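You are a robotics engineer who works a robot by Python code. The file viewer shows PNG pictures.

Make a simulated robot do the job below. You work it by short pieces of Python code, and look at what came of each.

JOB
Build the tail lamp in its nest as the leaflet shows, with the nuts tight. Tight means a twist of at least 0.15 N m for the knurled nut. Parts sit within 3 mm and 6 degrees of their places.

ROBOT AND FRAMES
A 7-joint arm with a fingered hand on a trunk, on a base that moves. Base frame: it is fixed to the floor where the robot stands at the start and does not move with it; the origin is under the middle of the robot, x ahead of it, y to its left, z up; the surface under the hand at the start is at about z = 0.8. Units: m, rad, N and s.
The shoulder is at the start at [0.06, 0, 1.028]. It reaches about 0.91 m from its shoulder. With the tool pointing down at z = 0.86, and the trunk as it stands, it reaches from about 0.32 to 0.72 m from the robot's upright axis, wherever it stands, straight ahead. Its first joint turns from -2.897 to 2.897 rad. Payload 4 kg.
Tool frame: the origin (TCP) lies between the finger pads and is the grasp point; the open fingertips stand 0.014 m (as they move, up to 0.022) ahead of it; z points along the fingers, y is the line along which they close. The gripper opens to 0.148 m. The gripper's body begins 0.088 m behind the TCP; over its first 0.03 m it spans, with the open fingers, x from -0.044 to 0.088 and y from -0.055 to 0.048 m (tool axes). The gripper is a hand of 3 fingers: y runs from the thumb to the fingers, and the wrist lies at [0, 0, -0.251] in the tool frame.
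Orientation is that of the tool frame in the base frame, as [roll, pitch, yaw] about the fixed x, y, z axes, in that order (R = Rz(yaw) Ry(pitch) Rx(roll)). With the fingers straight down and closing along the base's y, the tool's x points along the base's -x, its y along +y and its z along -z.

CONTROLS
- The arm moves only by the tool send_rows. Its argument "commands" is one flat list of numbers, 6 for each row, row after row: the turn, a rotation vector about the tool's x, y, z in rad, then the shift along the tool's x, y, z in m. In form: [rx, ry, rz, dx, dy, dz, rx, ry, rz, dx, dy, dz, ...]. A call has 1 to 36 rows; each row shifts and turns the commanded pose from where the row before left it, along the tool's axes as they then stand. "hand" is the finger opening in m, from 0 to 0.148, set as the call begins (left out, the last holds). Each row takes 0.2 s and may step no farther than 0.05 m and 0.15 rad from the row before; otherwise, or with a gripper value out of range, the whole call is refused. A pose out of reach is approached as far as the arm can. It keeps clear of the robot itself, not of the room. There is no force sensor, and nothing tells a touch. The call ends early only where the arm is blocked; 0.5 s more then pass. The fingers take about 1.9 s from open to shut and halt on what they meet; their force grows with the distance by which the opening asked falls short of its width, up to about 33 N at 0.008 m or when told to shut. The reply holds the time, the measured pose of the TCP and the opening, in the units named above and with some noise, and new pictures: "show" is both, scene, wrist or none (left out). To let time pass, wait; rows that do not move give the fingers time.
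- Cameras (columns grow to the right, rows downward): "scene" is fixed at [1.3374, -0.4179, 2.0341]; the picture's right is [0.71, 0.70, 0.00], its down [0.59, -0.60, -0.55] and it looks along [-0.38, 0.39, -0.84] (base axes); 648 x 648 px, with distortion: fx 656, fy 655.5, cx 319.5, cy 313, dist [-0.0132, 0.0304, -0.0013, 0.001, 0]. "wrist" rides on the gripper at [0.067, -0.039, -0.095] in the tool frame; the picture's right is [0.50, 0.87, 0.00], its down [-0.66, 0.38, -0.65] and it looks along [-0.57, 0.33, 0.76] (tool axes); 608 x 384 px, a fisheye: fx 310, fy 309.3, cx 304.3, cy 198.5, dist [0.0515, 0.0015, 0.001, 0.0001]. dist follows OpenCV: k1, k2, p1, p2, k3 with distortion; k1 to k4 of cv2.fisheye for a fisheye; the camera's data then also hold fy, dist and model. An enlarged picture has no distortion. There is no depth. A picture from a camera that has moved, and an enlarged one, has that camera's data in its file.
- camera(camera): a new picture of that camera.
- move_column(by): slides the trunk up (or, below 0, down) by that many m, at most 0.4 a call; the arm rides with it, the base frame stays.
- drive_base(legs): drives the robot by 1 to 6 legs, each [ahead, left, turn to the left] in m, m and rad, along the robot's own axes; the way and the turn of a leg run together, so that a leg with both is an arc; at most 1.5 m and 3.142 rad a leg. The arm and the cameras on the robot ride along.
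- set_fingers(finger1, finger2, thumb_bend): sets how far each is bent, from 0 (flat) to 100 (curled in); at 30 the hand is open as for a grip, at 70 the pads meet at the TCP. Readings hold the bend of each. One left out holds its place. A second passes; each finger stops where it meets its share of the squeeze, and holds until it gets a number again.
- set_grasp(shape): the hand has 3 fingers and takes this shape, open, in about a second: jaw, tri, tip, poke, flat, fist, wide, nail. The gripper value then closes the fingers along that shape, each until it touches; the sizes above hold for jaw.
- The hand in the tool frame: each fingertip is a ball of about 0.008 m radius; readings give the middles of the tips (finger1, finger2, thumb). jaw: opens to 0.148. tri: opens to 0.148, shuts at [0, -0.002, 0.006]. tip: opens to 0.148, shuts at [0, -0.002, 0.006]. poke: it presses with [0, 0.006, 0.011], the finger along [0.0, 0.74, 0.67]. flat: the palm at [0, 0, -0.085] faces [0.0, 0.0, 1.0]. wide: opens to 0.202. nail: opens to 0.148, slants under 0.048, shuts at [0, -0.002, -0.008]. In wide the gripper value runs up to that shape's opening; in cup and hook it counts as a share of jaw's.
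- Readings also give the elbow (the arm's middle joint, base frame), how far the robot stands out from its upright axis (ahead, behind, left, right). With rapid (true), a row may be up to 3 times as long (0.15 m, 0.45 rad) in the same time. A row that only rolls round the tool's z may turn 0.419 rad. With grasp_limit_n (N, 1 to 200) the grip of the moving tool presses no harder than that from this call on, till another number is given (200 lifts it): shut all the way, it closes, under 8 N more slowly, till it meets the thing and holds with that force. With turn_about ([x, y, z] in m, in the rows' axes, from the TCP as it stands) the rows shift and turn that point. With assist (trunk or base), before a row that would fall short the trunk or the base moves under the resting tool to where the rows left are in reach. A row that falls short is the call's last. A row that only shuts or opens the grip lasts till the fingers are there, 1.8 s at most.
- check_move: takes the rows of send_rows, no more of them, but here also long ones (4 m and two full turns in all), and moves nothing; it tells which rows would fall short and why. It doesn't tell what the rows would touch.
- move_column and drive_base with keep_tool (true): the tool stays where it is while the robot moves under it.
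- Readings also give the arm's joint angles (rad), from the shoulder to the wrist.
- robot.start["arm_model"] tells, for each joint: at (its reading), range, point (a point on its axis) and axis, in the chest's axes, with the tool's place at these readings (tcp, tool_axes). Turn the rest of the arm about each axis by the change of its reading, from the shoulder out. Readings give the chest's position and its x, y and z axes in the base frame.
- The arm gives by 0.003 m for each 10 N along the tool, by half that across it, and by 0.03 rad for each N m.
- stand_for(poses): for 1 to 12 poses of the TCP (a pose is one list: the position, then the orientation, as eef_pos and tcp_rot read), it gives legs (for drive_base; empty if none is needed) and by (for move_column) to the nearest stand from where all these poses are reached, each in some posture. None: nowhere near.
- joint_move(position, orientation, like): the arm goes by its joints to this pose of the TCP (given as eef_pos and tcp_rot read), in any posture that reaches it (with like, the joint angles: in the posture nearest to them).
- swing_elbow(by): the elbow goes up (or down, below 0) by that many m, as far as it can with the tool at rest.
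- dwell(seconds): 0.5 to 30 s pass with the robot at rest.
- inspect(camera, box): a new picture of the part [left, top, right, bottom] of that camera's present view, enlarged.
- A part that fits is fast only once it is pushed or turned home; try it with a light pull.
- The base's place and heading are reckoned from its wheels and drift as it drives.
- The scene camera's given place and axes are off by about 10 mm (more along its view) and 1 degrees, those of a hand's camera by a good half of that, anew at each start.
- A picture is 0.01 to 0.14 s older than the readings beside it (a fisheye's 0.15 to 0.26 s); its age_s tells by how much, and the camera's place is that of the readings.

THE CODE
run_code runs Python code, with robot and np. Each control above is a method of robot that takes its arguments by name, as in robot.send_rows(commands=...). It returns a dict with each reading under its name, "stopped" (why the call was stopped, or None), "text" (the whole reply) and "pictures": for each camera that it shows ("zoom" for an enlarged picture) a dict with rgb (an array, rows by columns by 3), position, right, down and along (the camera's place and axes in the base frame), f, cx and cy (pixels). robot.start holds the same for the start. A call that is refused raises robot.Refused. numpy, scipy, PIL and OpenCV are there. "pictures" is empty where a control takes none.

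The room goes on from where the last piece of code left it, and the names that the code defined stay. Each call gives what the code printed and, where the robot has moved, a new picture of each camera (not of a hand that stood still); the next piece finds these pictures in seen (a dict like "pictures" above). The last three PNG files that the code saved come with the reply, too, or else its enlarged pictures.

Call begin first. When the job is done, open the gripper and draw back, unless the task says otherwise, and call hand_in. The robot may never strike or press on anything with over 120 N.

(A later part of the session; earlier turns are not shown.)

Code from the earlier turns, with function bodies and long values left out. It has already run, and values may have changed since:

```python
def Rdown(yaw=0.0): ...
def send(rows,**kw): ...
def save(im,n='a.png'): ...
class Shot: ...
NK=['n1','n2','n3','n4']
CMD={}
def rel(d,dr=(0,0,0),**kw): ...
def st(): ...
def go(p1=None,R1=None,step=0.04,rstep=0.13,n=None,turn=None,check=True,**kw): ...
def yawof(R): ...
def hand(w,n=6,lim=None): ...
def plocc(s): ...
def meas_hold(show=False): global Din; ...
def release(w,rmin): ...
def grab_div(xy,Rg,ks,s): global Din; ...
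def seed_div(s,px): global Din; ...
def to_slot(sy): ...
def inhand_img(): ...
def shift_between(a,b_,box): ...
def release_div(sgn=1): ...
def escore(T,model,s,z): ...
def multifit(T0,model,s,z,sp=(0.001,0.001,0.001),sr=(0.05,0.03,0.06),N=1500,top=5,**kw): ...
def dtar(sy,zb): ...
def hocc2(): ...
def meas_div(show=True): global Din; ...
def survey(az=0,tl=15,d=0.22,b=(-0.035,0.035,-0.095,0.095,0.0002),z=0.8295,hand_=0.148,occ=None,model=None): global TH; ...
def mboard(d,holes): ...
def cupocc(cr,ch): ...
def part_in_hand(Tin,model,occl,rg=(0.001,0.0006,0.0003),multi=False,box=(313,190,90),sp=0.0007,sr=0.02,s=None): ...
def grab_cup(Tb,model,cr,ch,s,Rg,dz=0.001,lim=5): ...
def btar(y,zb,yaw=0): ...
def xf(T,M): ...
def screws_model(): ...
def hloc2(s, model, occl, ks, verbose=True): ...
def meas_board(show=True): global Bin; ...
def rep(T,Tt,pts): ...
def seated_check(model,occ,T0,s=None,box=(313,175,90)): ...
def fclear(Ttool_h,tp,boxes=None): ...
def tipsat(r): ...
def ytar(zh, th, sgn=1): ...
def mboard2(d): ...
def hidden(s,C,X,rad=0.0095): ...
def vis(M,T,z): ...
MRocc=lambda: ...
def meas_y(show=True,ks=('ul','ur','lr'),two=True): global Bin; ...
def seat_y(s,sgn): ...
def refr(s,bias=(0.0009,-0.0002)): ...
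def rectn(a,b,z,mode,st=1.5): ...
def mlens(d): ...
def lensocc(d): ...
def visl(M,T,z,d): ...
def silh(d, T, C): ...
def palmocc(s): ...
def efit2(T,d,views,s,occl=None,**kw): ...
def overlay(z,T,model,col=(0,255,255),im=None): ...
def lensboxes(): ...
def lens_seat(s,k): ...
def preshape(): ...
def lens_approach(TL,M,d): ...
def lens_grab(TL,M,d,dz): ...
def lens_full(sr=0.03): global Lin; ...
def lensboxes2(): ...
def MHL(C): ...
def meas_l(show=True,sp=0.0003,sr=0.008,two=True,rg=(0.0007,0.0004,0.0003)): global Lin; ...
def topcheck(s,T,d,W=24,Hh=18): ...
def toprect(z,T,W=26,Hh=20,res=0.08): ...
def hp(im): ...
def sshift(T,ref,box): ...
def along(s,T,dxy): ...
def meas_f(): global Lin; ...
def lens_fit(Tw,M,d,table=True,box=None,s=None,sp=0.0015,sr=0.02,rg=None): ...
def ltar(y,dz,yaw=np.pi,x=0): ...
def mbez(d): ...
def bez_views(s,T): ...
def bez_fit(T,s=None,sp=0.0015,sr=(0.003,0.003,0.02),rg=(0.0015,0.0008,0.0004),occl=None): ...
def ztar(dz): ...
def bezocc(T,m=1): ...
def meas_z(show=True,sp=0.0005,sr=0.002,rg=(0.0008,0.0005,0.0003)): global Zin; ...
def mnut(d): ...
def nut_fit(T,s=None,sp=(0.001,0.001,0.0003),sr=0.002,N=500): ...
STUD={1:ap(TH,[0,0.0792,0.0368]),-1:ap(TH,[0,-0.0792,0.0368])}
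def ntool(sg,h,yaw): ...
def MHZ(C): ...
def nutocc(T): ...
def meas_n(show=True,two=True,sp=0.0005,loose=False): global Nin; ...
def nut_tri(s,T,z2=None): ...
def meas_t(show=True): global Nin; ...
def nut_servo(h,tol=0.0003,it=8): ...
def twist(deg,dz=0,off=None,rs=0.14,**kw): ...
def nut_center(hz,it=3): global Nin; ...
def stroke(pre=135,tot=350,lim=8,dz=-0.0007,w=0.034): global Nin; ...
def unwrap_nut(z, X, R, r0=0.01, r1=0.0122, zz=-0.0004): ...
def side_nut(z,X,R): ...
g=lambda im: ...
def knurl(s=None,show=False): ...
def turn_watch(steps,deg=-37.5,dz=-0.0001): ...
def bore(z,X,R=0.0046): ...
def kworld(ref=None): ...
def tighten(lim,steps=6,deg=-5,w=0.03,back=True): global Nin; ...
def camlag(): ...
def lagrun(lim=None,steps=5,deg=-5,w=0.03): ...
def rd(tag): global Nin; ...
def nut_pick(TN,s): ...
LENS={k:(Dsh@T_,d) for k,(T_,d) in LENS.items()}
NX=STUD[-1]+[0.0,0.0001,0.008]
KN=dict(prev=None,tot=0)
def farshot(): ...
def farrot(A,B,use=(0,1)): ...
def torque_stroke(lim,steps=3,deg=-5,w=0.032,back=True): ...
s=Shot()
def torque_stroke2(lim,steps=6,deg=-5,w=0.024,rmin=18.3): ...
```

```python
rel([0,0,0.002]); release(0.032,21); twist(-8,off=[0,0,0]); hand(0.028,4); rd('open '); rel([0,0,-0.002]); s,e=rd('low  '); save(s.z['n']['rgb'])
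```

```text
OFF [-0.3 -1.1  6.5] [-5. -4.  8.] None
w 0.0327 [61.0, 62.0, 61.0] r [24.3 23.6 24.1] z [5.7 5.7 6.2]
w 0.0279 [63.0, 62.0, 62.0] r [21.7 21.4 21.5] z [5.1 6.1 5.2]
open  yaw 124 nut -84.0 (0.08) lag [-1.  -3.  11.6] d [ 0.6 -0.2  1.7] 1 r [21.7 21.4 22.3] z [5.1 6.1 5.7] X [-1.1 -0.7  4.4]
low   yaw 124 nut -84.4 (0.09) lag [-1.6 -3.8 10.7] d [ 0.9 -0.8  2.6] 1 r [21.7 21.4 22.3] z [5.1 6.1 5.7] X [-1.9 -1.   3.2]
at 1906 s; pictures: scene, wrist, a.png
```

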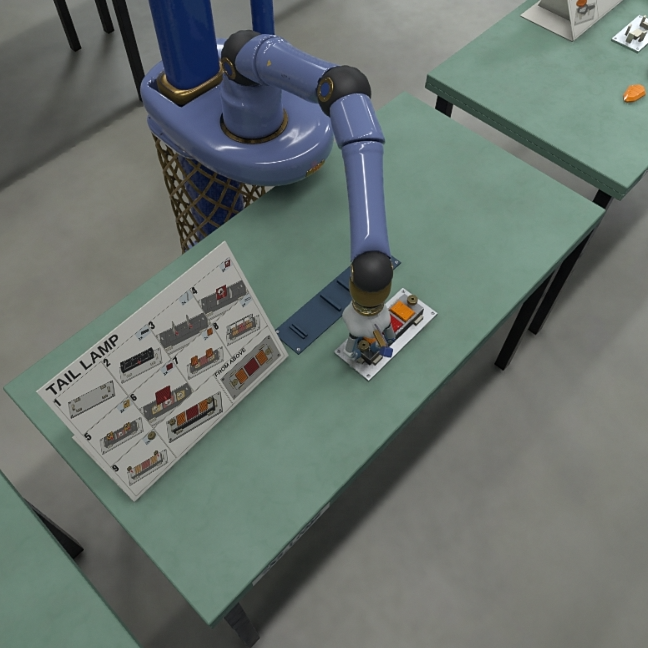

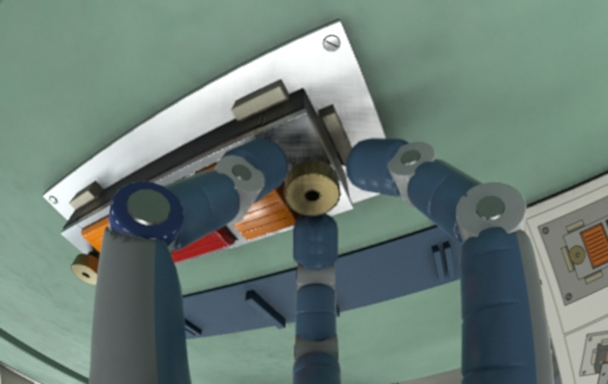

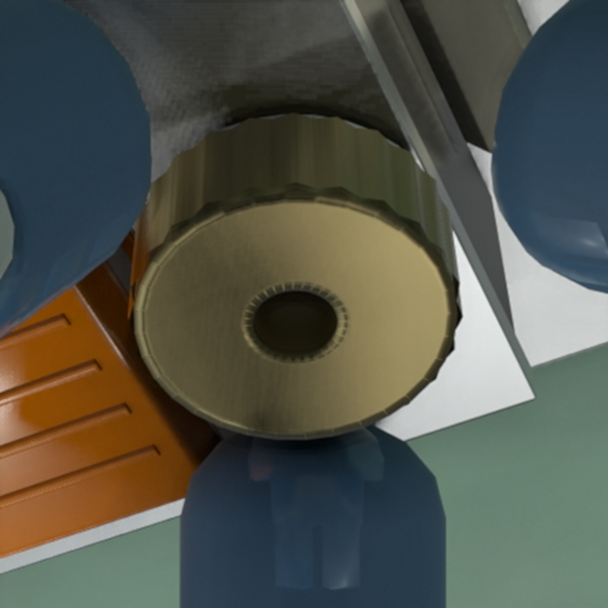

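```python
torque_stroke2(25,steps=5,w=0.030,rmin=20.5)
```

```text
shut  yaw 124 nut -84.4 (0.08) lag [-1.1 -2.3 12.1] d [0.7 0.5 0.3] 1 r [14.7 16.2 15.1] z [4.3 6.4 4.5] X [-0.8  0.6  0.9]
turn  yaw 119 nut -84.2 (0.08) lag [-0.1  1.1  7.5] d [0.8 0.4 0. ] 2 r [15.  16.4 13.5] z [4.4 5.7 4.7] X [-1.2  0.9  0.7]
turn  yaw 114 nut -84.7 (0.10) lag [ 1.6  0.2 15.3] d [0.5 0.1 0.9] 2 r [14.6 15.6 13.5] z [4.4 6.4 4.7] X [-1.9  1.3  1.6]
turn  yaw 109 nut -88.9 (0.11) lag [ 1.6 -1.2 16.1] d [0.6 0.1 1. ] 5 r [14.6 15.4 13.5] z [4.8 5.7 4.7] X [-2.   1.3  1.6]
turn  yaw 104 nut -95.0 (0.11) lag [ 2.4 -1.7 14.5] d [0.6 0.  1.1] 5 r [14.1 16.2 13.5] z [4.6 5.9 4.7] X [-2.1  1.3  1.8]
turn  yaw 99 nut -99.6 (0.11) lag [ 5.   0.3 16.6] d [ 0.5 -0.2  1.1] 5 r [14.1 17.3 13.5] z [4.6 5.8 4.7] X [-2.   1.   1.7]
w 0.03 [62.0, 63.0, 62.0] r [22.7 21.5 23. ] z [5.9 4.3 6.3]
   far 0 72 [9.52 5.22]   far 1 56 [12.64  1.11]freed yaw 99 nut -98.8 (0.11) lag [ 2.2 -0.  10. ] d [ 0.6 -1.5  3.2] 5 r [22.7 22.5 23. ] z [5.9 5.9 6.3] X [-2.3  0.2  3.8]
SPRING-BACK screws 6.6 mrad, far [0.4 2.3 6.4] -> 0.21 Nm
at 1922 s; pictures: scene, wrist, a.png
```

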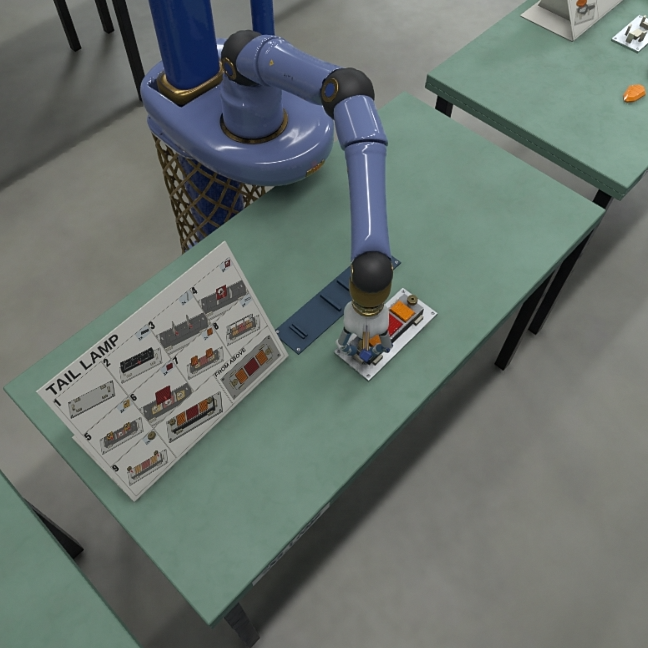

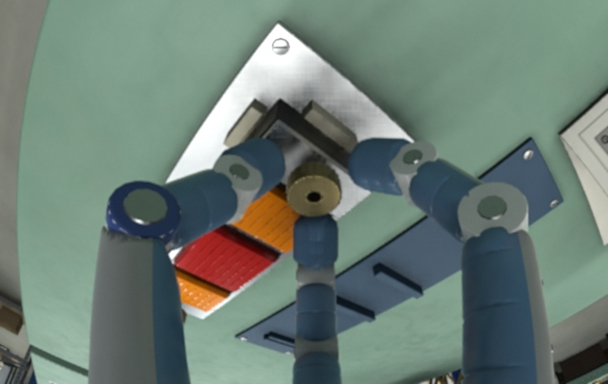

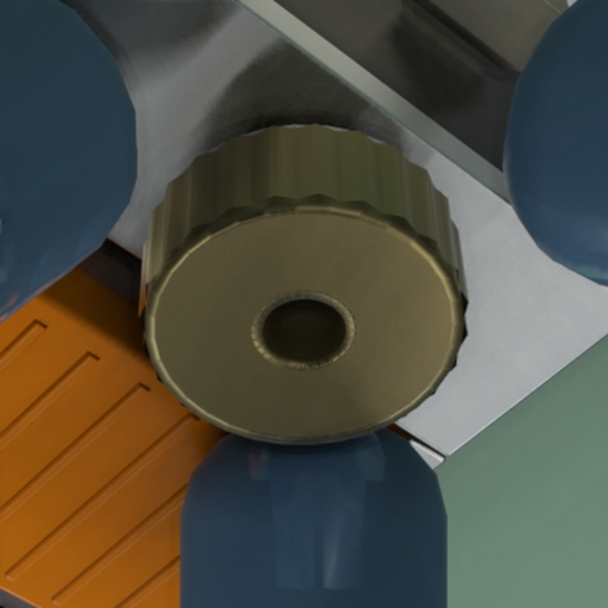

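```python
def again(lim=25,back=25,steps=5):
    rel([0,0,0.002]); twist(back,off=[0,0,0]); hand(0.027,4); rel([0,0,-0.002]); rd('low  '); torque_stroke2(lim,steps=steps,w=0.030,rmin=20.5)
again()
```

```text
OFF [-0.2  0.5  4.7] [5. 4. 9.] None
w 0.0271 [63.0, 63.0, 62.0] r [20.9 20.9 22.7] z [5.4 5.8 5.6]
low   yaw 124 nut -99.2 (0.08) lag [ 6.2 -7.4  8.8] d [0.9 1.  3.6] 1 r [20.9 20.9 20.9] z [5.4 5.8 6. ] X [-0.   0.5  4.2]
shut  yaw 124 nut -98.5 (0.08) lag [ 2.9 -1.4  9.2] d [0.3 1.4 0.7] 1 r [16.4 14.9 14.6] z [5.9 4.5 4.9] X [0.7 1.  1.3]
turn  yaw 119 nut -98.5 (0.09) lag [ 1.1 -1.7 12.3] d [-0.1  1.8 -0.1] 2 r [16.8 14.7 14.6] z [5.8 4.7 4.9] X [1.8 0.6 0.5]
turn  yaw 114 nut -99.1 (0.10) lag [ 0.9 -1.1 13.4] d [ 0.4  1.9 -0.1] 2 r [15.6 14.8 14.6] z [5.9 4.9 4.9] X [1.9 0.8 0.6]
turn  yaw 109 nut -102.3 (0.11) lag [-0.3 -0.7 14.6] d [0.5 2.  0.1] 4 r [15.6 14.7 14.6] z [5.9 4.7 4.9] X [1.8 1.  0.7]
turn  yaw 104 nut -108.6 (0.11) lag [-0.8 -0.8 18.5] d [0.5 1.7 0.3] 4 r [16.3 14.7 14.6] z [5.9 4.7 4.9] X [1.4 1.2 1. ]
turn  yaw 99 nut -113.0 (0.11) lag [-0.6 -0.2 17.9] d [0.4 1.8 0.3] 4 r [17.8 14.7 14.6] z [6.3 4.7 4.9] X [1.6 0.9 0.9]
w 0.0288 [62.0, 63.0, 62.0] r [23.2 20.8 22.7] z [5.9 5.  6.5]
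   far 0 70 [13.32  3.08]   far 1 49 [12.12  0.26]freed yaw 99 nut -112.0 (0.11) lag [-2.3 -1.8 10.4] d [ 0.9 -1.7  2.5] 5 r [23.2 22.6 22.7] z [5.9 5.5 6.5] X [-2.7  0.6  3.2]
SPRING-BACK screws 7.5 mrad, far [0.3 0.9 7.1] -> 0.24 Nm
at 1943 s; pictures: scene, wrist, a.png
```

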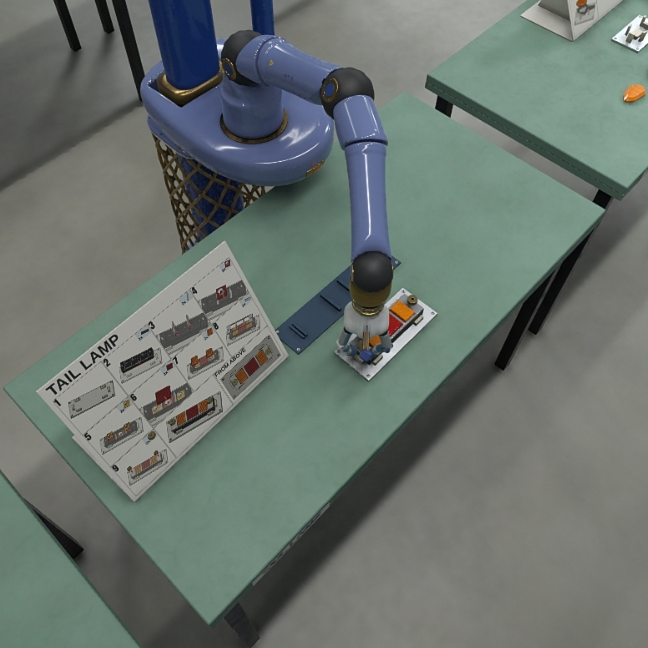

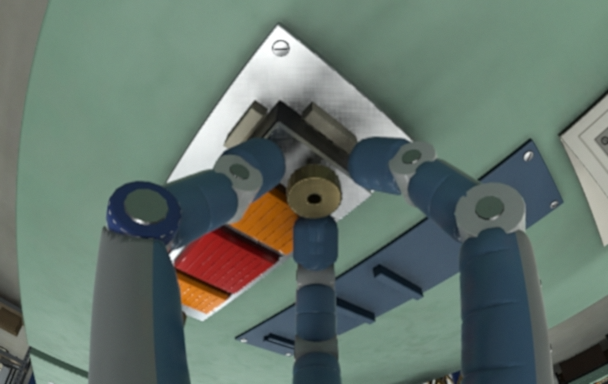

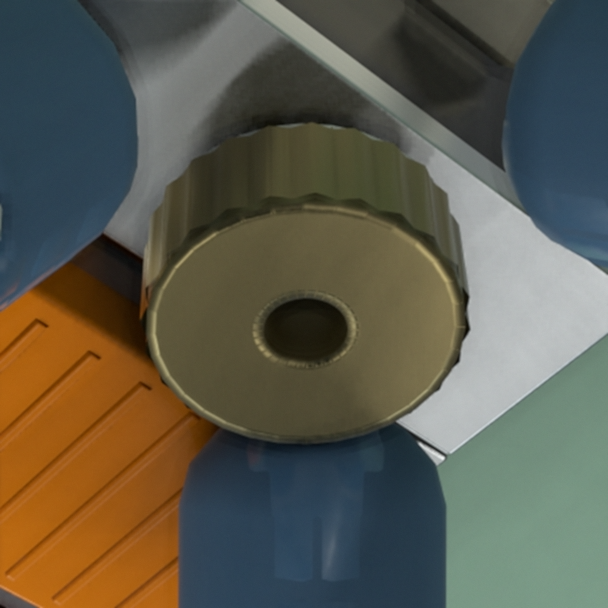

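```python
again()
```

```text
OFF [ 1.7 -0.6  4.1] [ 1.  1. 12.] None
w 0.0268 [63.0, 62.0, 63.0] r [22.4 21.9 21.3] z [6.  5.6 6. ]
low   yaw 124 nut -112.4 (0.08) lag [ 4.5 -3.3  9.1] d [0.5 1.  3.5] 1 r [22.4 21.9 20.5] z [6.  5.6 5.8] X [-0.3  0.8  4.1]
shut  yaw 124 nut -112.6 (0.07) lag [ 2.3  0.4 11.5] d [0.3 0.8 1.5] 1 r [16.3 16.  14.2] z [4.8 4.4 4.8] X [-1.9  1.8  2.1]
turn  yaw 119 nut -113.3 (0.09) lag [ 1.2 -0.5 14. ] d [0.4 0.8 1. ] 2 r [14.6 15.4 15. ] z [5.  4.8 4.5] X [-0.7  0.5  1.6]
turn  yaw 114 nut -113.4 (0.09) lag [-0.4 -2.3 11.4] d [0.  0.8 1.4] 3 r [14.5 12.8 15.6] z [5.4 4.1 5.8] X [ 0.1 -1.5  2. ]
turn  yaw 109 nut -113.2 (0.09) lag [-1.7 -2.4 15.2] d [-0.2  1.2  1.2] 4 r [15.5 13.7 16.9] z [5.2 3.9 6.2] X [ 0.7 -2.1  1.8]
turn  yaw 104 nut -112.8 (0.11) lag [-2.7  0.5 10. ] d [-0.2  2.3  1. ] 4 r [17.7 12.6 15.8] z [5.3 2.7 5.2] X [ 2.5 -0.8  1.6]
turn  yaw 99 nut -111.8 (0.12) lag [-1.7  2.1 10.4] d [0.3 3.2 1.1] 4 r [18.6 11.1 14.2] z [5.7 4.  3.9] X [3.5 0.3 1.7]
w 0.0295 [62.0, 62.0, 62.0] r [23.2 23.8 22.7] z [5.2 5.6 5.9]
   far 0 72 [ 0.15 -3.04]   far 1 58 [-5.23 -0.06]freed yaw 99 nut -111.9 (0.11) lag [-0.6  2.2 12.2] d [-0.3  0.4  3.6] 5 r [23.2 24.  22.7] z [5.2 5.2 5.9] X [ 0.6 -1.   4.3]
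SPRING-BACK screws -1.9 mrad, far [ 0.3 -1.6 -1.9] -> -0.06 Nm
at 1964 s; pictures: scene, wrist, a.png
```

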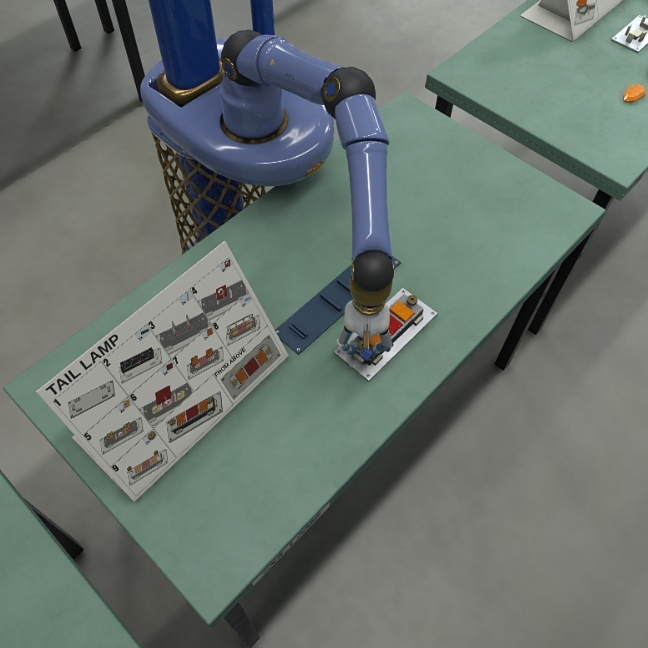

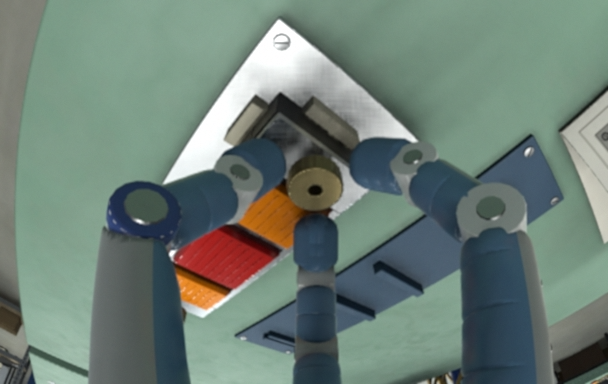

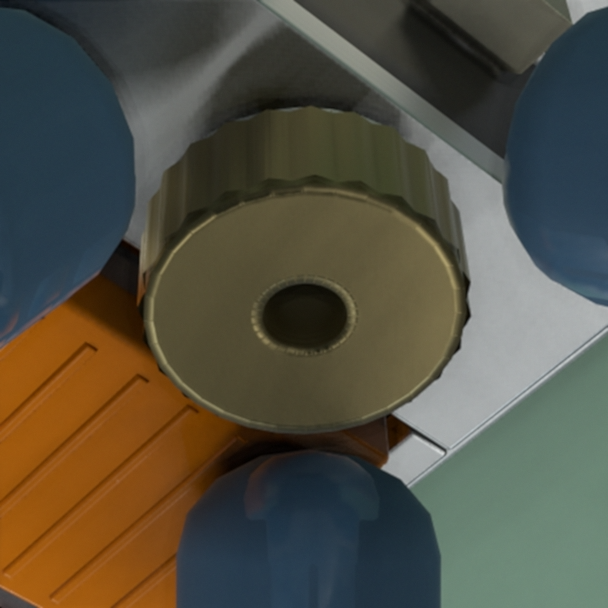

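```python
def stroke3(lim=25,y0=128,steps=4,push=0.0012):
    y=np.degrees(yawof(CMD['R']))
    rel([0,0,0.002]); twist(y0-y,off=[0,0,0]); hand(0.027,4); rel([0,0,-0.002]); rd('low  ')
    send([[0]*6]*7,hand=0.0,grasp_limit_n=lim); rel([0,0,-push]); rd('shut ')
    for k in range(steps): twist(-5,off=[0,0,0]); s,e1=rd('turn ')
    A=farshot(); release(0.030,20.5); B=farshot(); fr=farrot(A,B); s,e2=rd('freed')
    rel([0,0,push+0.003]); C=farshot(); fr2=farrot(A,C); s,e3=rd('lift ')
    print('SPRING-BACK screws %.1f / %.1f mrad, far %s / %s -> %.2f / %.2f Nm'%(e1[2]-e2[2],e1[2]-e3[2],fr.round(1),fr2.round(1),fr[2]/30,fr2[2]/30))
    rel([0,0,-0.003]); save(s.z['n']['rgb'])
stroke3()
```

```text
w 0.0268 [63.0, 63.0, 63.0] r [21.8 21.5 19.8] z [5.6 6.  6.6]
low   yaw 128 nut -112.3 (0.08) lag [0.9 2.6 4.1] d [ 0.1 -0.3  3. ] 1 r [21.8 21.5 21.5] z [5.6 6.  5.1] X [-1.  -1.2  3.7]
shut  yaw 128 nut -112.8 (0.08) lag [1.9 4.  7.1] d [0.8 0.9 1.6] 1 r [15.8 16.  14.1] z [5.2 5.  4.5] X [-0.6  0.9  1.1]
turn  yaw 123 nut -113.7 (0.07) lag [ 2.7  4.9 18.3] d [0.9 0.9 2. ] 1 r [15.3 16.4 14.1] z [5.8 4.6 4.5] X [-0.9  1.2  1.5]
turn  yaw 118 nut -117.8 (0.09) lag [ 4.   4.5 17.4] d [1.1 3.9 1.6] 2 r [14.  14.5 14. ] z [-2.8  3.5  5.2] X [3.2 3.  1. ]
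turn  yaw 113 nut -114.9 (0.05) lag [ 5.7 -0.8 11.7] d [3.9 5.1 4.6] 4 r [12.4 15.   5.8] z [-3.7 -0.8  5.1] X [2.1 4.2 4. ]
turn  yaw 108 nut -117.3 (0.13) lag [ 1.6 -3.  10.8] d [3.9 4.9 4.6] 5 r [12.4 15.   5.8] z [-3.7 -0.8  5.1] X [3.4 3.8 4. ]
w 0.032 [52.0, 64.0, 62.0] r [40.3 20.7 22.8] z [10.1  5.2  6. ]
   far 0 27 [-5.16  6.23]   far 1 47 [-2.82 -5.57]freed yaw 108 nut -118.2 (0.11) lag [-0.1 -1.7  8.2] d [ 0.3 -0.7  2.8] 4 r [22.7 21.4 22.8] z [5.8 5.  6. ] X [-1.7 -0.1  2.2]
   far 0 37 [-0.85  0.44]   far 1 35 [-6.2  -9.73]lift  yaw 108 nut -118.2 (0.11) lag [ 0.5 -1.6  8.3] d [0.3 0.5 1.3] 5 r [22.7 22.5 22.8] z [5.8 6.  6. ] X [-0.5  0.3  5. ]
SPRING-BACK screws 2.6 / 2.5 mrad, far [-3.7  2.5  0.5] / [-4.8 -1.1  0.4] -> 0.02 / 0.01 Nm
at 1985 s; pictures: scene, wrist, a.png
```

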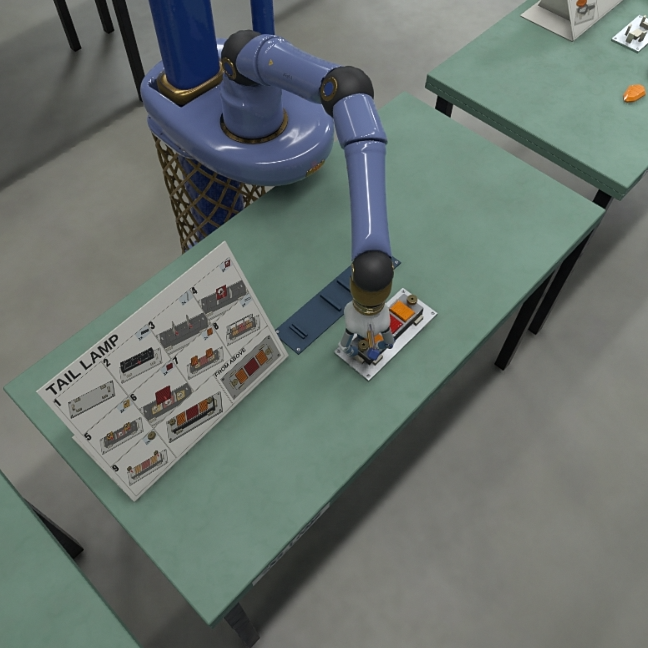

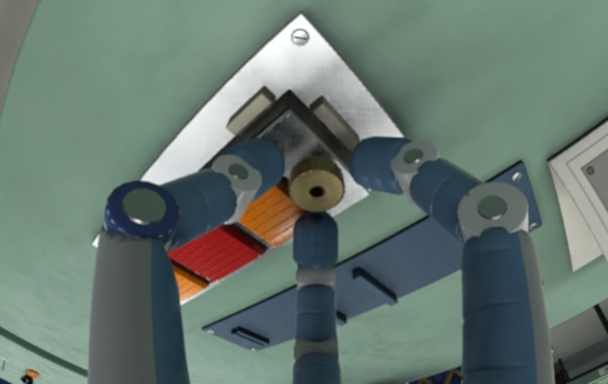

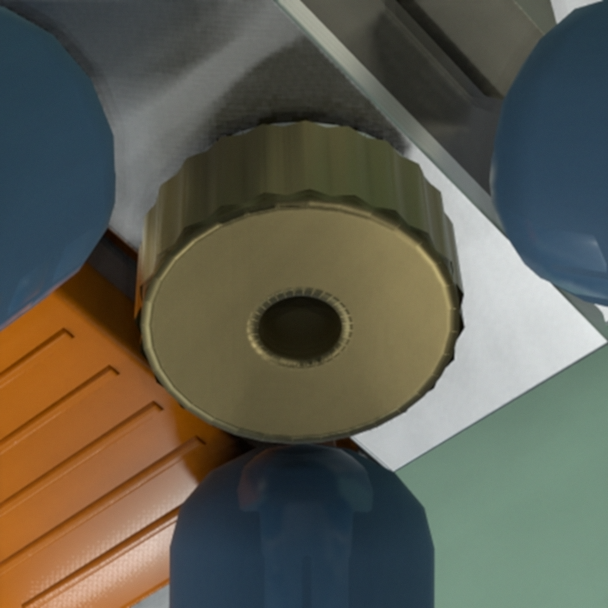

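```python
def stroke4(lim=25,y0=126,degs=(-4,-3),push=0.0):
    y=np.degrees(yawof(CMD['R']))
    rel([0,0,0.002]); twist(y0-y,off=[0,0,0]); hand(0.027,4); rel([0,0,-0.002]); rd('low  ')
    send([[0]*6]*7,hand=0.0,grasp_limit_n=lim); rd('shut ')
    for d_ in degs: twist(d_,off=[0,0,0]); s,e1=rd('turn ')
    A=farshot(); release(0.030,20.5); B=farshot(); fr=farrot(A,B); s,e2=rd('freed')
    rel([0,0,0.003]); C=farshot(); fr2=farrot(A,C); s,e3=rd('lift ')
    print('SPRING-BACK screws %.1f / %.1f mrad, far %s / %s -> %.2f / %.2f Nm'%(e1[2]-e2[2],e1[2]-e3[2],fr.round(1),fr2.round(1),fr[2]/30,fr2[2]/30))
    rel([0,0,-0.003]); save(s.z['n']['rgb'])
stroke4()
```

```text
w 0.0263 [62.0, 63.0, 63.0] r [22.4 22.  20. ] z [5.8 6.  4.9]
low   yaw 126 nut -118.0 (0.09) lag [1.6 0.9 3.9] d [ 0.3 -0.4  1.6] 1 r [22.4 21.8 21.1] z [5.8 6.4 5.7] X [-0.5 -1.4  2.2]
shut  yaw 126 nut -118.2 (0.08) lag [2.2 2.2 8.8] d [ 0.5  0.5 -0.6] 1 r [14.9 15.3 14.2] z [5.1 5.8 5.3] X [-0.7  0.5  0. ]
turn  yaw 122 nut -118.9 (0.08) lag [ 3.1  3.1 14.2] d [ 0.5  0.5 -0.3] 1 r [14.8 15.4 14.2] z [5.3 6.  5.3] X [-0.9  0.6  0.3]
turn  yaw 119 nut -119.7 (0.08) lag [ 1.4  4.3 15.4] d [ 0.7  0.5 -0.3] 2 r [14.2 15.4 14.2] z [4.7 6.  5.3] X [-0.9  0.6  0.4]
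w 0.0306 [62.0, 62.0, 62.0] r [22.9 22.3 21.4] z [6.5 6.3 6.2]
   far 0 61 [12.07  3.65]   far 1 16 [ 2.86 -9.67]freed yaw 119 nut -118.6 (0.09) lag [-0.8  1.3  7.8] d [ 0.  -0.2  1.4] 2 r [22.9 22.3 23.4] z [6.5 6.3 6.3] X [-0.7 -1.2  2.1]
   far 0 55 [15.2  -0.58]   far 1 10 [ -9.63 -21.35]lift  yaw 119 nut -118.6 (0.09) lag [0.8 2.  8.2] d [0.3 0.6 0.3] 2 r [22.9 22.3 23.4] z [6.5 6.3 6.1] X [ 0.1 -0.7  4. ]
SPRING-BACK screws 7.5 / 7.2 mrad, far [-5.1 -0.1  7.1] / [-15.   -5.2   7.7] -> 0.24 / 0.26 Nm
at 2003 s; pictures: scene, wrist, a.png
```

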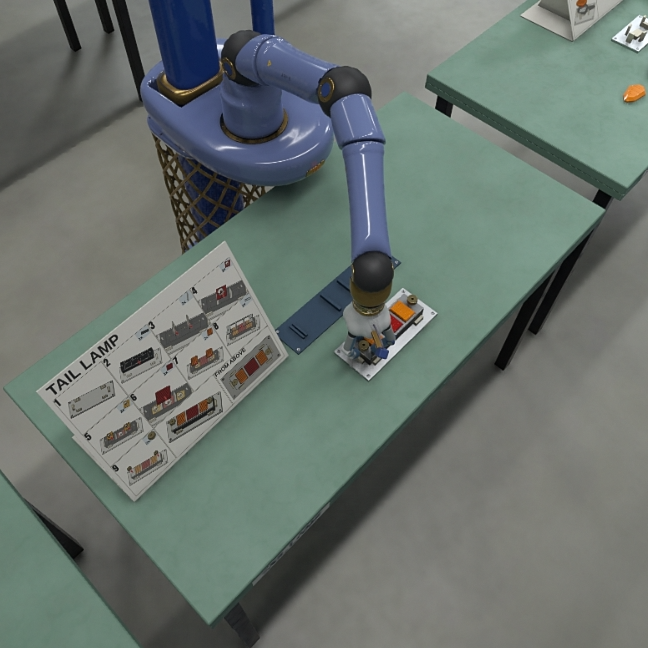

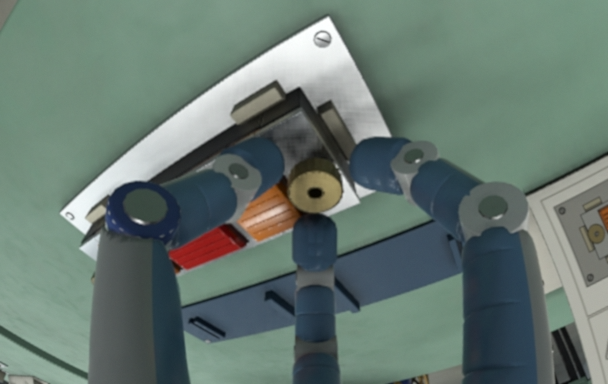

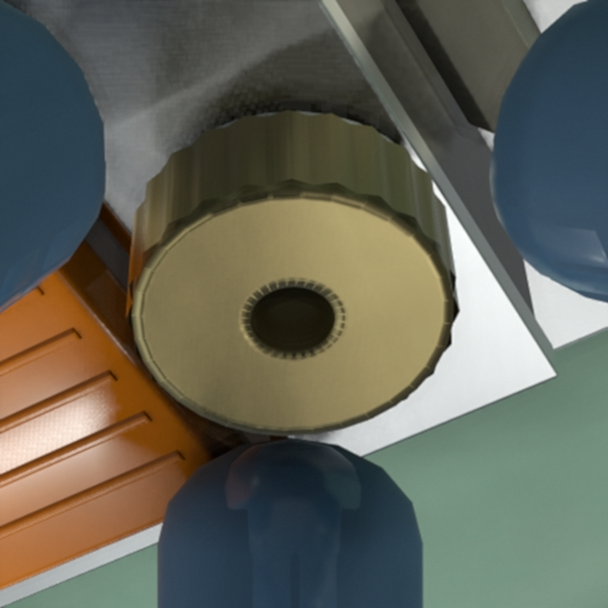

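```python
stroke4(y0=128,degs=(-5,-4,-4,-3))
```

```text
w 0.028 [63.0, 63.0, 63.0] r [22.5 22.4 19.7] z [6.  5.9 4.3]
low   yaw 128 nut -119.5 (0.08) lag [3.3 0.6 8.4] d [-0.5 -0.8  3. ] 1 r [21.6 22.4 21.1] z [5.5 5.9 5.5] X [-1.  -2.   3.6]
shut  yaw 128 nut -118.9 (0.08) lag [5.5 3.6 9.2] d [ 0.4  0.9 -0.6] 1 r [15.4 16.2 15. ] z [5.1 5.1 4.3] X [ 0.1  0.3 -0. ]
turn  yaw 123 nut -119.5 (0.10) lag [ 1.1  0.2 10.4] d [ 0.7  0.9 -0.6] 1 r [15.5 16.  13.9] z [4.4 5.2 3.6] X [-0.2  0.8  0. ]
turn  yaw 119 nut -121.3 (0.08) lag [ 0.6  1.1 18.3] d [1.  1.1 1.3] 2 r [14.9 16.2 13.9] z [3.6 4.4 3.6] X [-1.9  1.8  2. ]
turn  yaw 115 nut -127.0 (0.10) lag [ 0.1  0.6 15.5] d [1.1 0.6 1.2] 2 r [14.9 16.2 13.9] z [3.6 4.4 3.6] X [-1.9  1.7  1.8]
turn  yaw 112 nut -129.9 (0.10) lag [ 0.8  1.6 18.3] d [1.1 0.7 1.3] 3 r [14.9 16.2 13.9] z [5.6 4.4 3.6] X [-1.9  1.7  1.9]
w 0.0305 [64.0, 63.0, 62.0] r [21.3 20.9 20.4] z [5.3 4.6 3.6]
Traceback (most recent call last):
  File "code222", line 1, in <module>
    stroke4(y0=128,degs=(-5,-4,-4,-3))
    ~~~~~~~^^^^^^^^^^^^^^^^^^^^^^^^^^^
  File "code221", line 6, in stroke4
    A=farshot(); release(0.030,20.5); B=farshot(); fr=farrot(A,B); s,e2=rd('freed')
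                 ~~~~~~~^^^^^^^^^^^^
  File "code85", line 7, in release
    tips(); assert np.hypot(T[:,0],T[:,1]).min()>rmin
                   ^^^^^^^^^^^^^^^^^^^^^^^^^^^^^^^^^^
AssertionError
at 2023 s; pictures: scene, wrist, 6103_zoom.png, 6104_zoom.png, 6105_zoom.png
```

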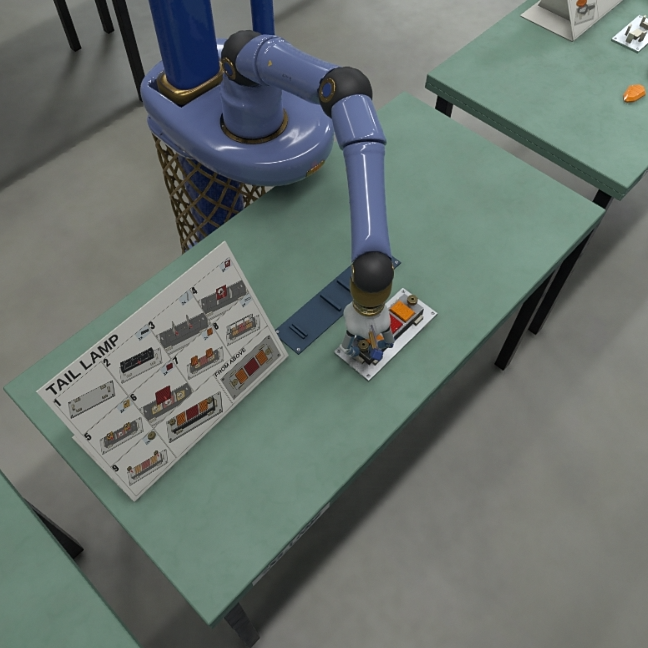

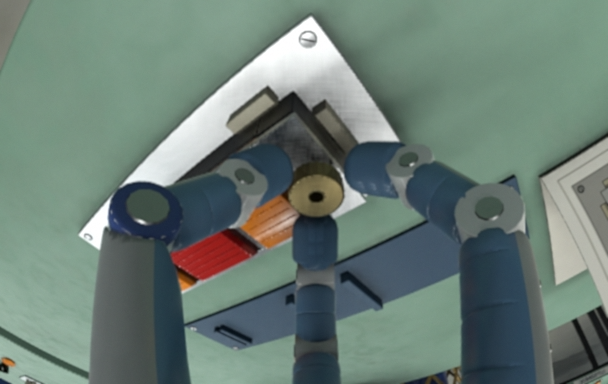

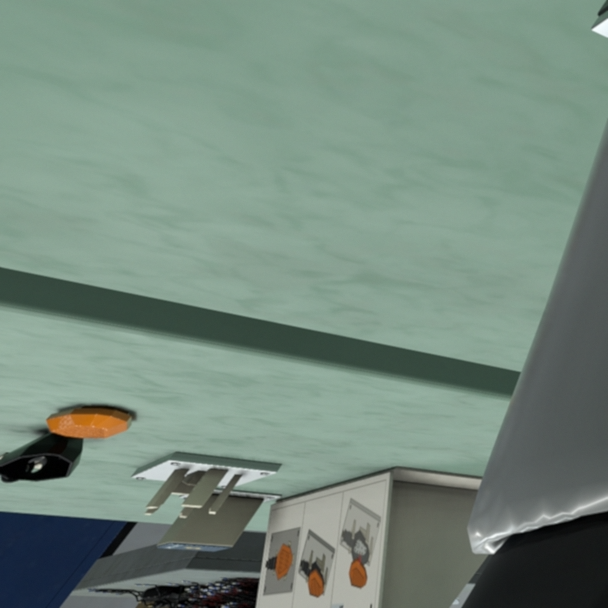

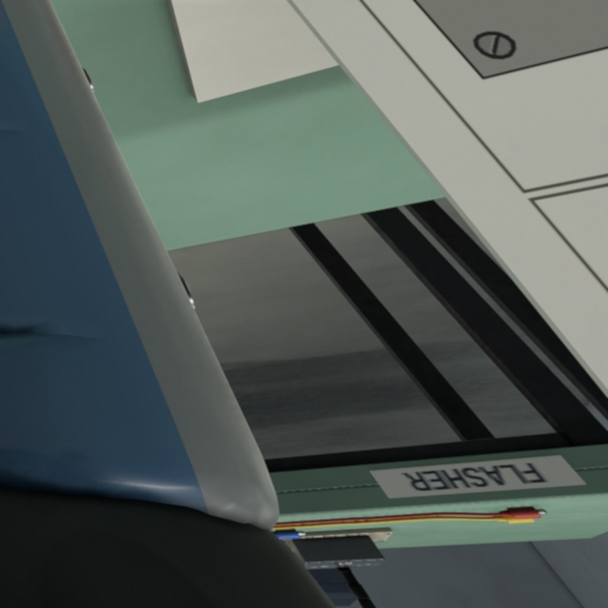

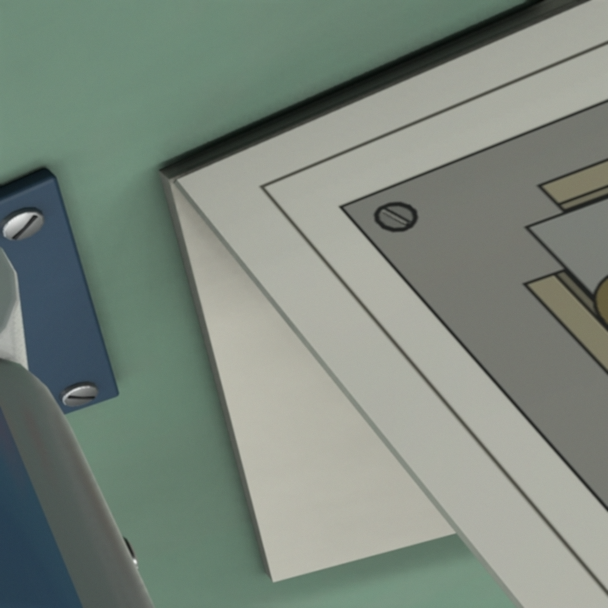

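```python
release(0.034,21); rd('freed'); rel([0,0,0.004]); s,e=rd('lift '); rel([0,0,0.02],step=0.004); st(); save(s.z['n']['rgb'])
```

```text
w 0.0336 [61.0, 61.0, 61.0] r [23.8 24.7 25.2] z [5.8 5.1 5.7]
freed yaw 112 nut -128.6 (0.10) lag [-0.2  1.  13. ] d [ 0.4 -0.8  2.3] 3 r [23.8 25.3 25.2] z [5.8 6.1 5.7] X [-1.8 -0.2  3. ]
lift  yaw 112 nut -128.2 (0.10) lag [ 0.9  1.3 12.2] d [0.7 0.6 0.9] 3 r [23.8 24.4 25.2] z [5.8 6.1 5.7] X [ 0.  -0.2  5.5]
t 2029.1 p [  0.9 -79.1 879.3] err [1.5 0.4 2.4] [ 1.  2. 11.] w 0.0339 q [0.044, 1.121, -0.637, 1.138, 0.654, 1.079, 2.023] chest 1.1371
at 2029 s; pictures: scene, wrist, a.png
```

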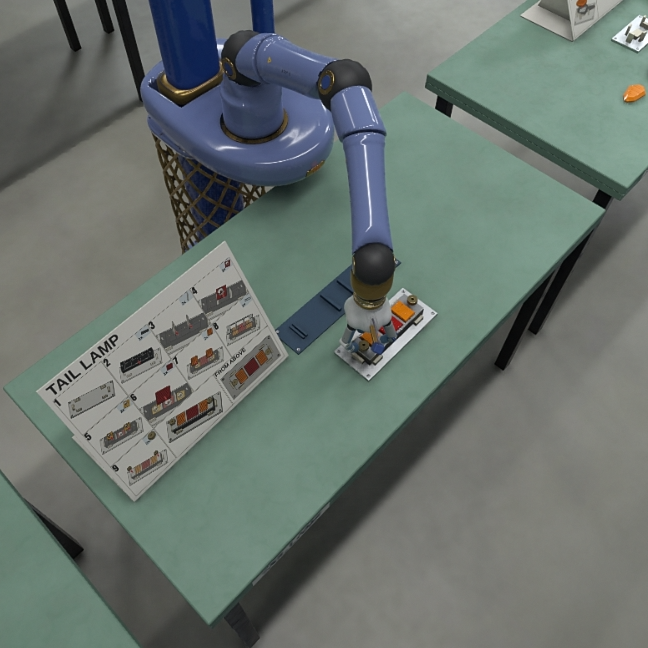

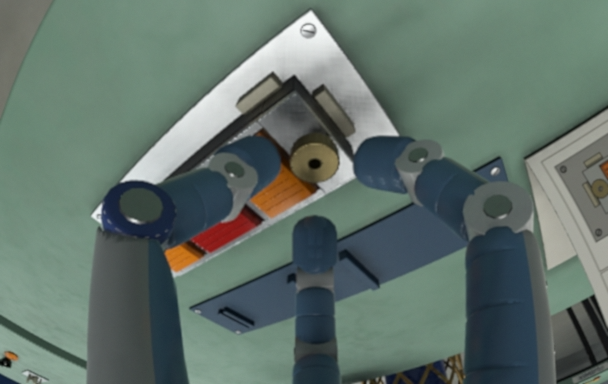

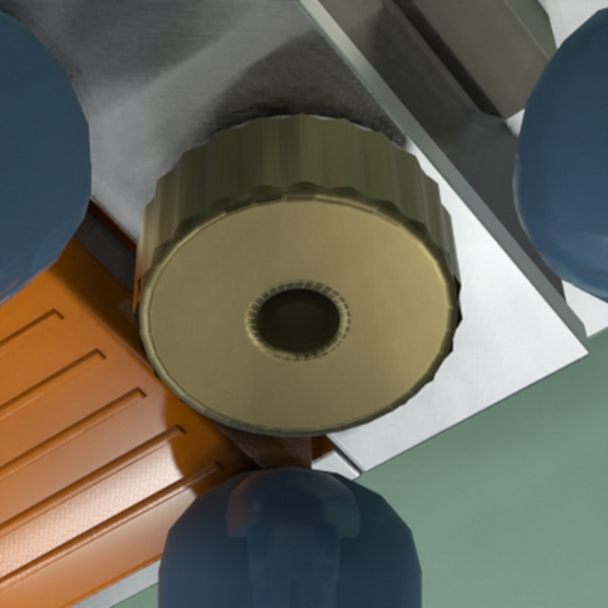

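```python
NXm=NX.copy(); zlow=CMD['p'][2]-0.024
rel([0,0,0.03]); NX=STUD[1]+np.array([0,0.0007,0.008])
go(np.r_[NX[:2],CMD['p'][2]]+[-0.0005,0,0],Rdown(np.radians(187)),step=0.02); st()
go(np.r_[CMD['p'][:2],zlow+0.018],CMD['R'],step=0.008); KN['prev']=None; KN['tot']=0
s,e=rd('above'); print((s.p-NX)*1e3); save(s.z['n']['rgb'])
```

```text
t 2032.5 p [ -1.6  80.5 908. ] err [-0.6  1.   1.1] [-2. -0.  9.] w 0.0339 q [-0.162, 0.897, -0.412, 1.388, 0.396, 0.939, 1.075] chest 1.139
above yaw -173 nut 0.0 (0.09) lag [-1.2  0.6  6.1] d [-0.7  0.2  0.6] 4 r [24.9 24.4 25.2] z [5.8 6.1 5.7] X [ 2.2  0.4 19.2]
[-1.21068834  0.16540533 19.19272071]
at 2035 s; pictures: scene, wrist, a.png
```

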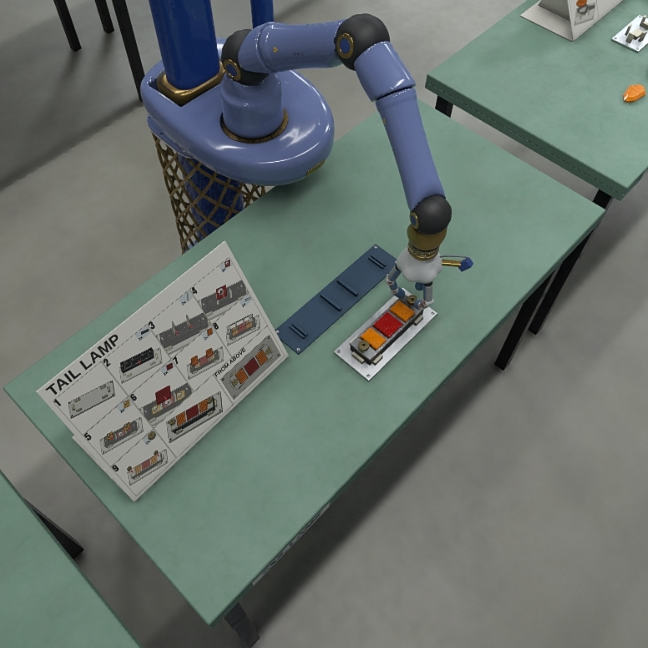

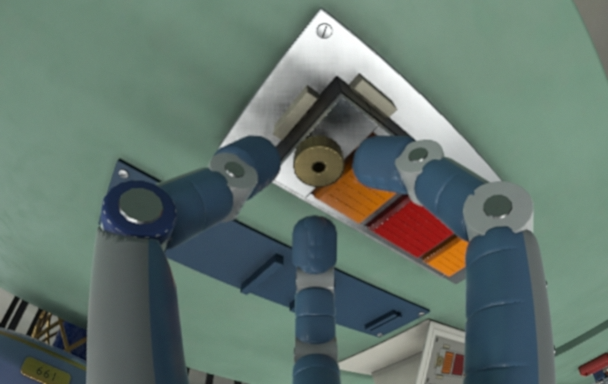

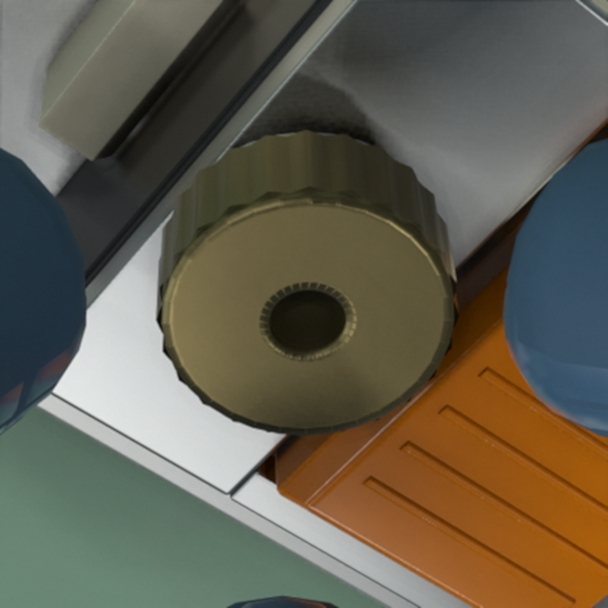

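```python
dv=CMD['R']@np.array([0.0021,0.0004,0]); rel([dv[0],dv[1]+0.0005,-0.012],step=0.004); hand(0.028,4); s,e=rd('near '); rel([0,0,-0.0048],step=0.003); s,e=rd('low  '); save(s.z['n']['rgb'])
```

```text
w 0.0285 [62.0, 62.0, 63.0] r [22.  22.8 22.6] z [6.6 6.1 6.2]
near  yaw -173 nut 0.2 (0.09) lag [0.2 0.9 6. ] d [-1.2  0.2  1.2] 3 r [22.9 22.8 22.6] z [5.8 5.9 6.2] X [0.4 0.8 7.8]
low   yaw -173 nut 0.2 (0.09) lag [-0.   0.3  5.9] d [-1.   0.5  0.8] 3 r [22.9 22.8 22.6] z [5.8 5.9 6.2] X [0.  1.  2.7]
at 2040 s; pictures: scene, wrist, a.png
```

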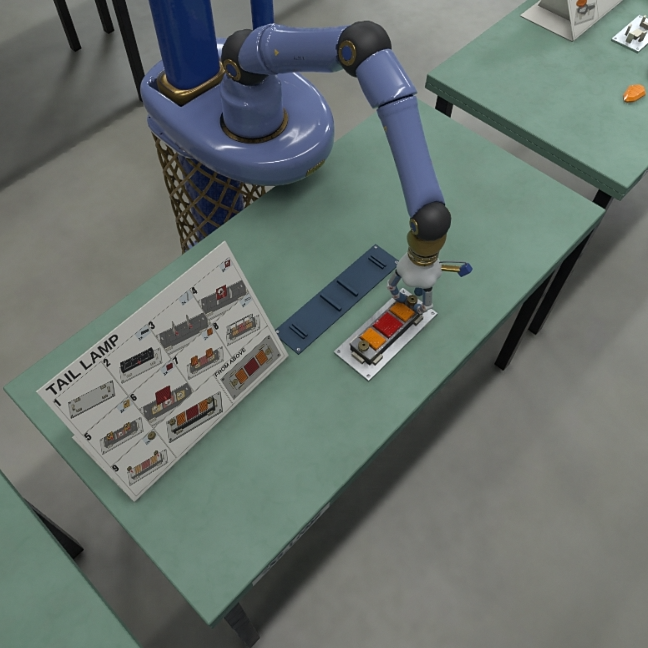

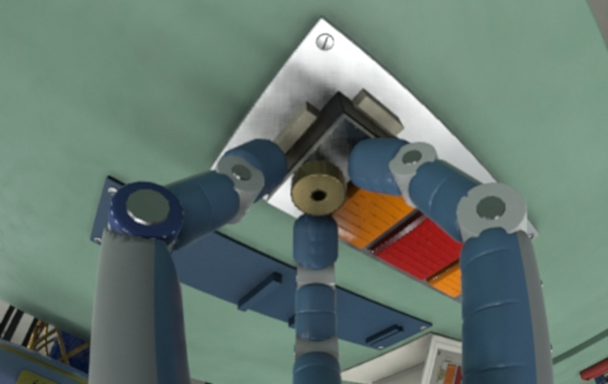

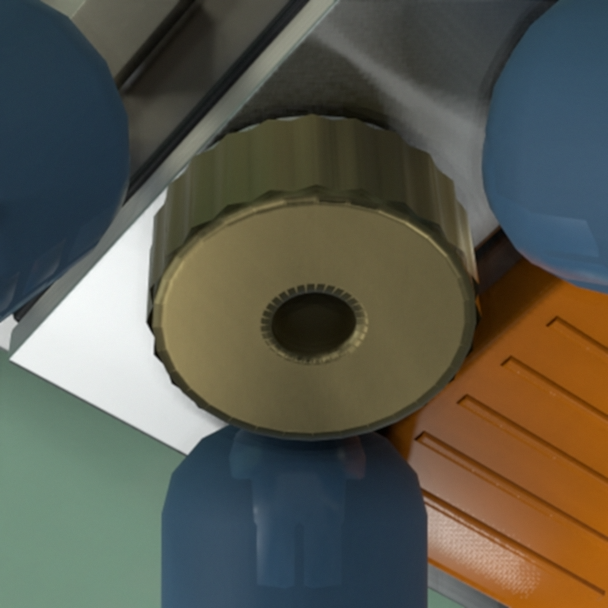

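```python
def check_stroke(lim=25,degs=(-4,-3,-3)):
    send([[0]*6]*7,hand=0.0,grasp_limit_n=lim); rd('shut ')
    for d_ in degs: twist(d_,off=[0,0,0]); s,e1=rd('turn ')
    A=farshot(); release(0.032,20.0); B=farshot(); fr=farrot(A,B); s,e2=rd('freed')
    print('SPRING-BACK screws %.1f mrad, far %s -> %.2f Nm'%(e1[2]-e2[2],fr.round(1),fr[2]/30)); save(s.z['n']['rgb'])
check_stroke()
```

```text
shut  yaw -173 nut 0.4 (0.09) lag [-1.2  0.7  4.9] d [-1.3  0.5  0.2] 4 r [16.3 15.7 14.5] z [5.1 4.1 4.8] X [0.7 1.3 2. ]
turn  yaw -177 nut 0.5 (0.08) lag [-1.2  2.  12.9] d [-1.6  0.6  0.6] 4 r [17.8 15.1 13.5] z [5.7 5.7 4.6] X [1.  1.8 2.4]
turn  yaw 180 nut 0.6 (0.09) lag [-1.3  3.9 13.5] d [-1.8  0.7  0.6] 3 r [17.3 15.  13.1] z [5.2 5.4 5.9] X [1.3 2.  2.4]
turn  yaw 177 nut -0.3 (0.09) lag [ 0.3  4.5 17. ] d [-1.9  1.1  0.8] 2 r [17.3 14.9 13.1] z [5.2 5.2 5.9] X [1.1 2.6 2.6]
w 0.0317 [61.0, 61.0, 61.0] r [24.3 24.9 23.2] z [6.7 5.2 5.7]
   far 0 62 [5.58 0.99]   far 1 70 [ 4.44 -0.12]freed yaw 177 nut -0.2 (0.08) lag [ 1.3  4.7 13.8] d [-1.5  0.8  1. ] 2 r [24.3 24.9 23.2] z [6.7 5.2 5.7] X [0.8 1.8 2.9]
SPRING-BACK screws 3.3 mrad, far [0.1 0.2 2.8] -> 0.09 Nm
at 2053 s; pictures: scene, wrist, a.png
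```

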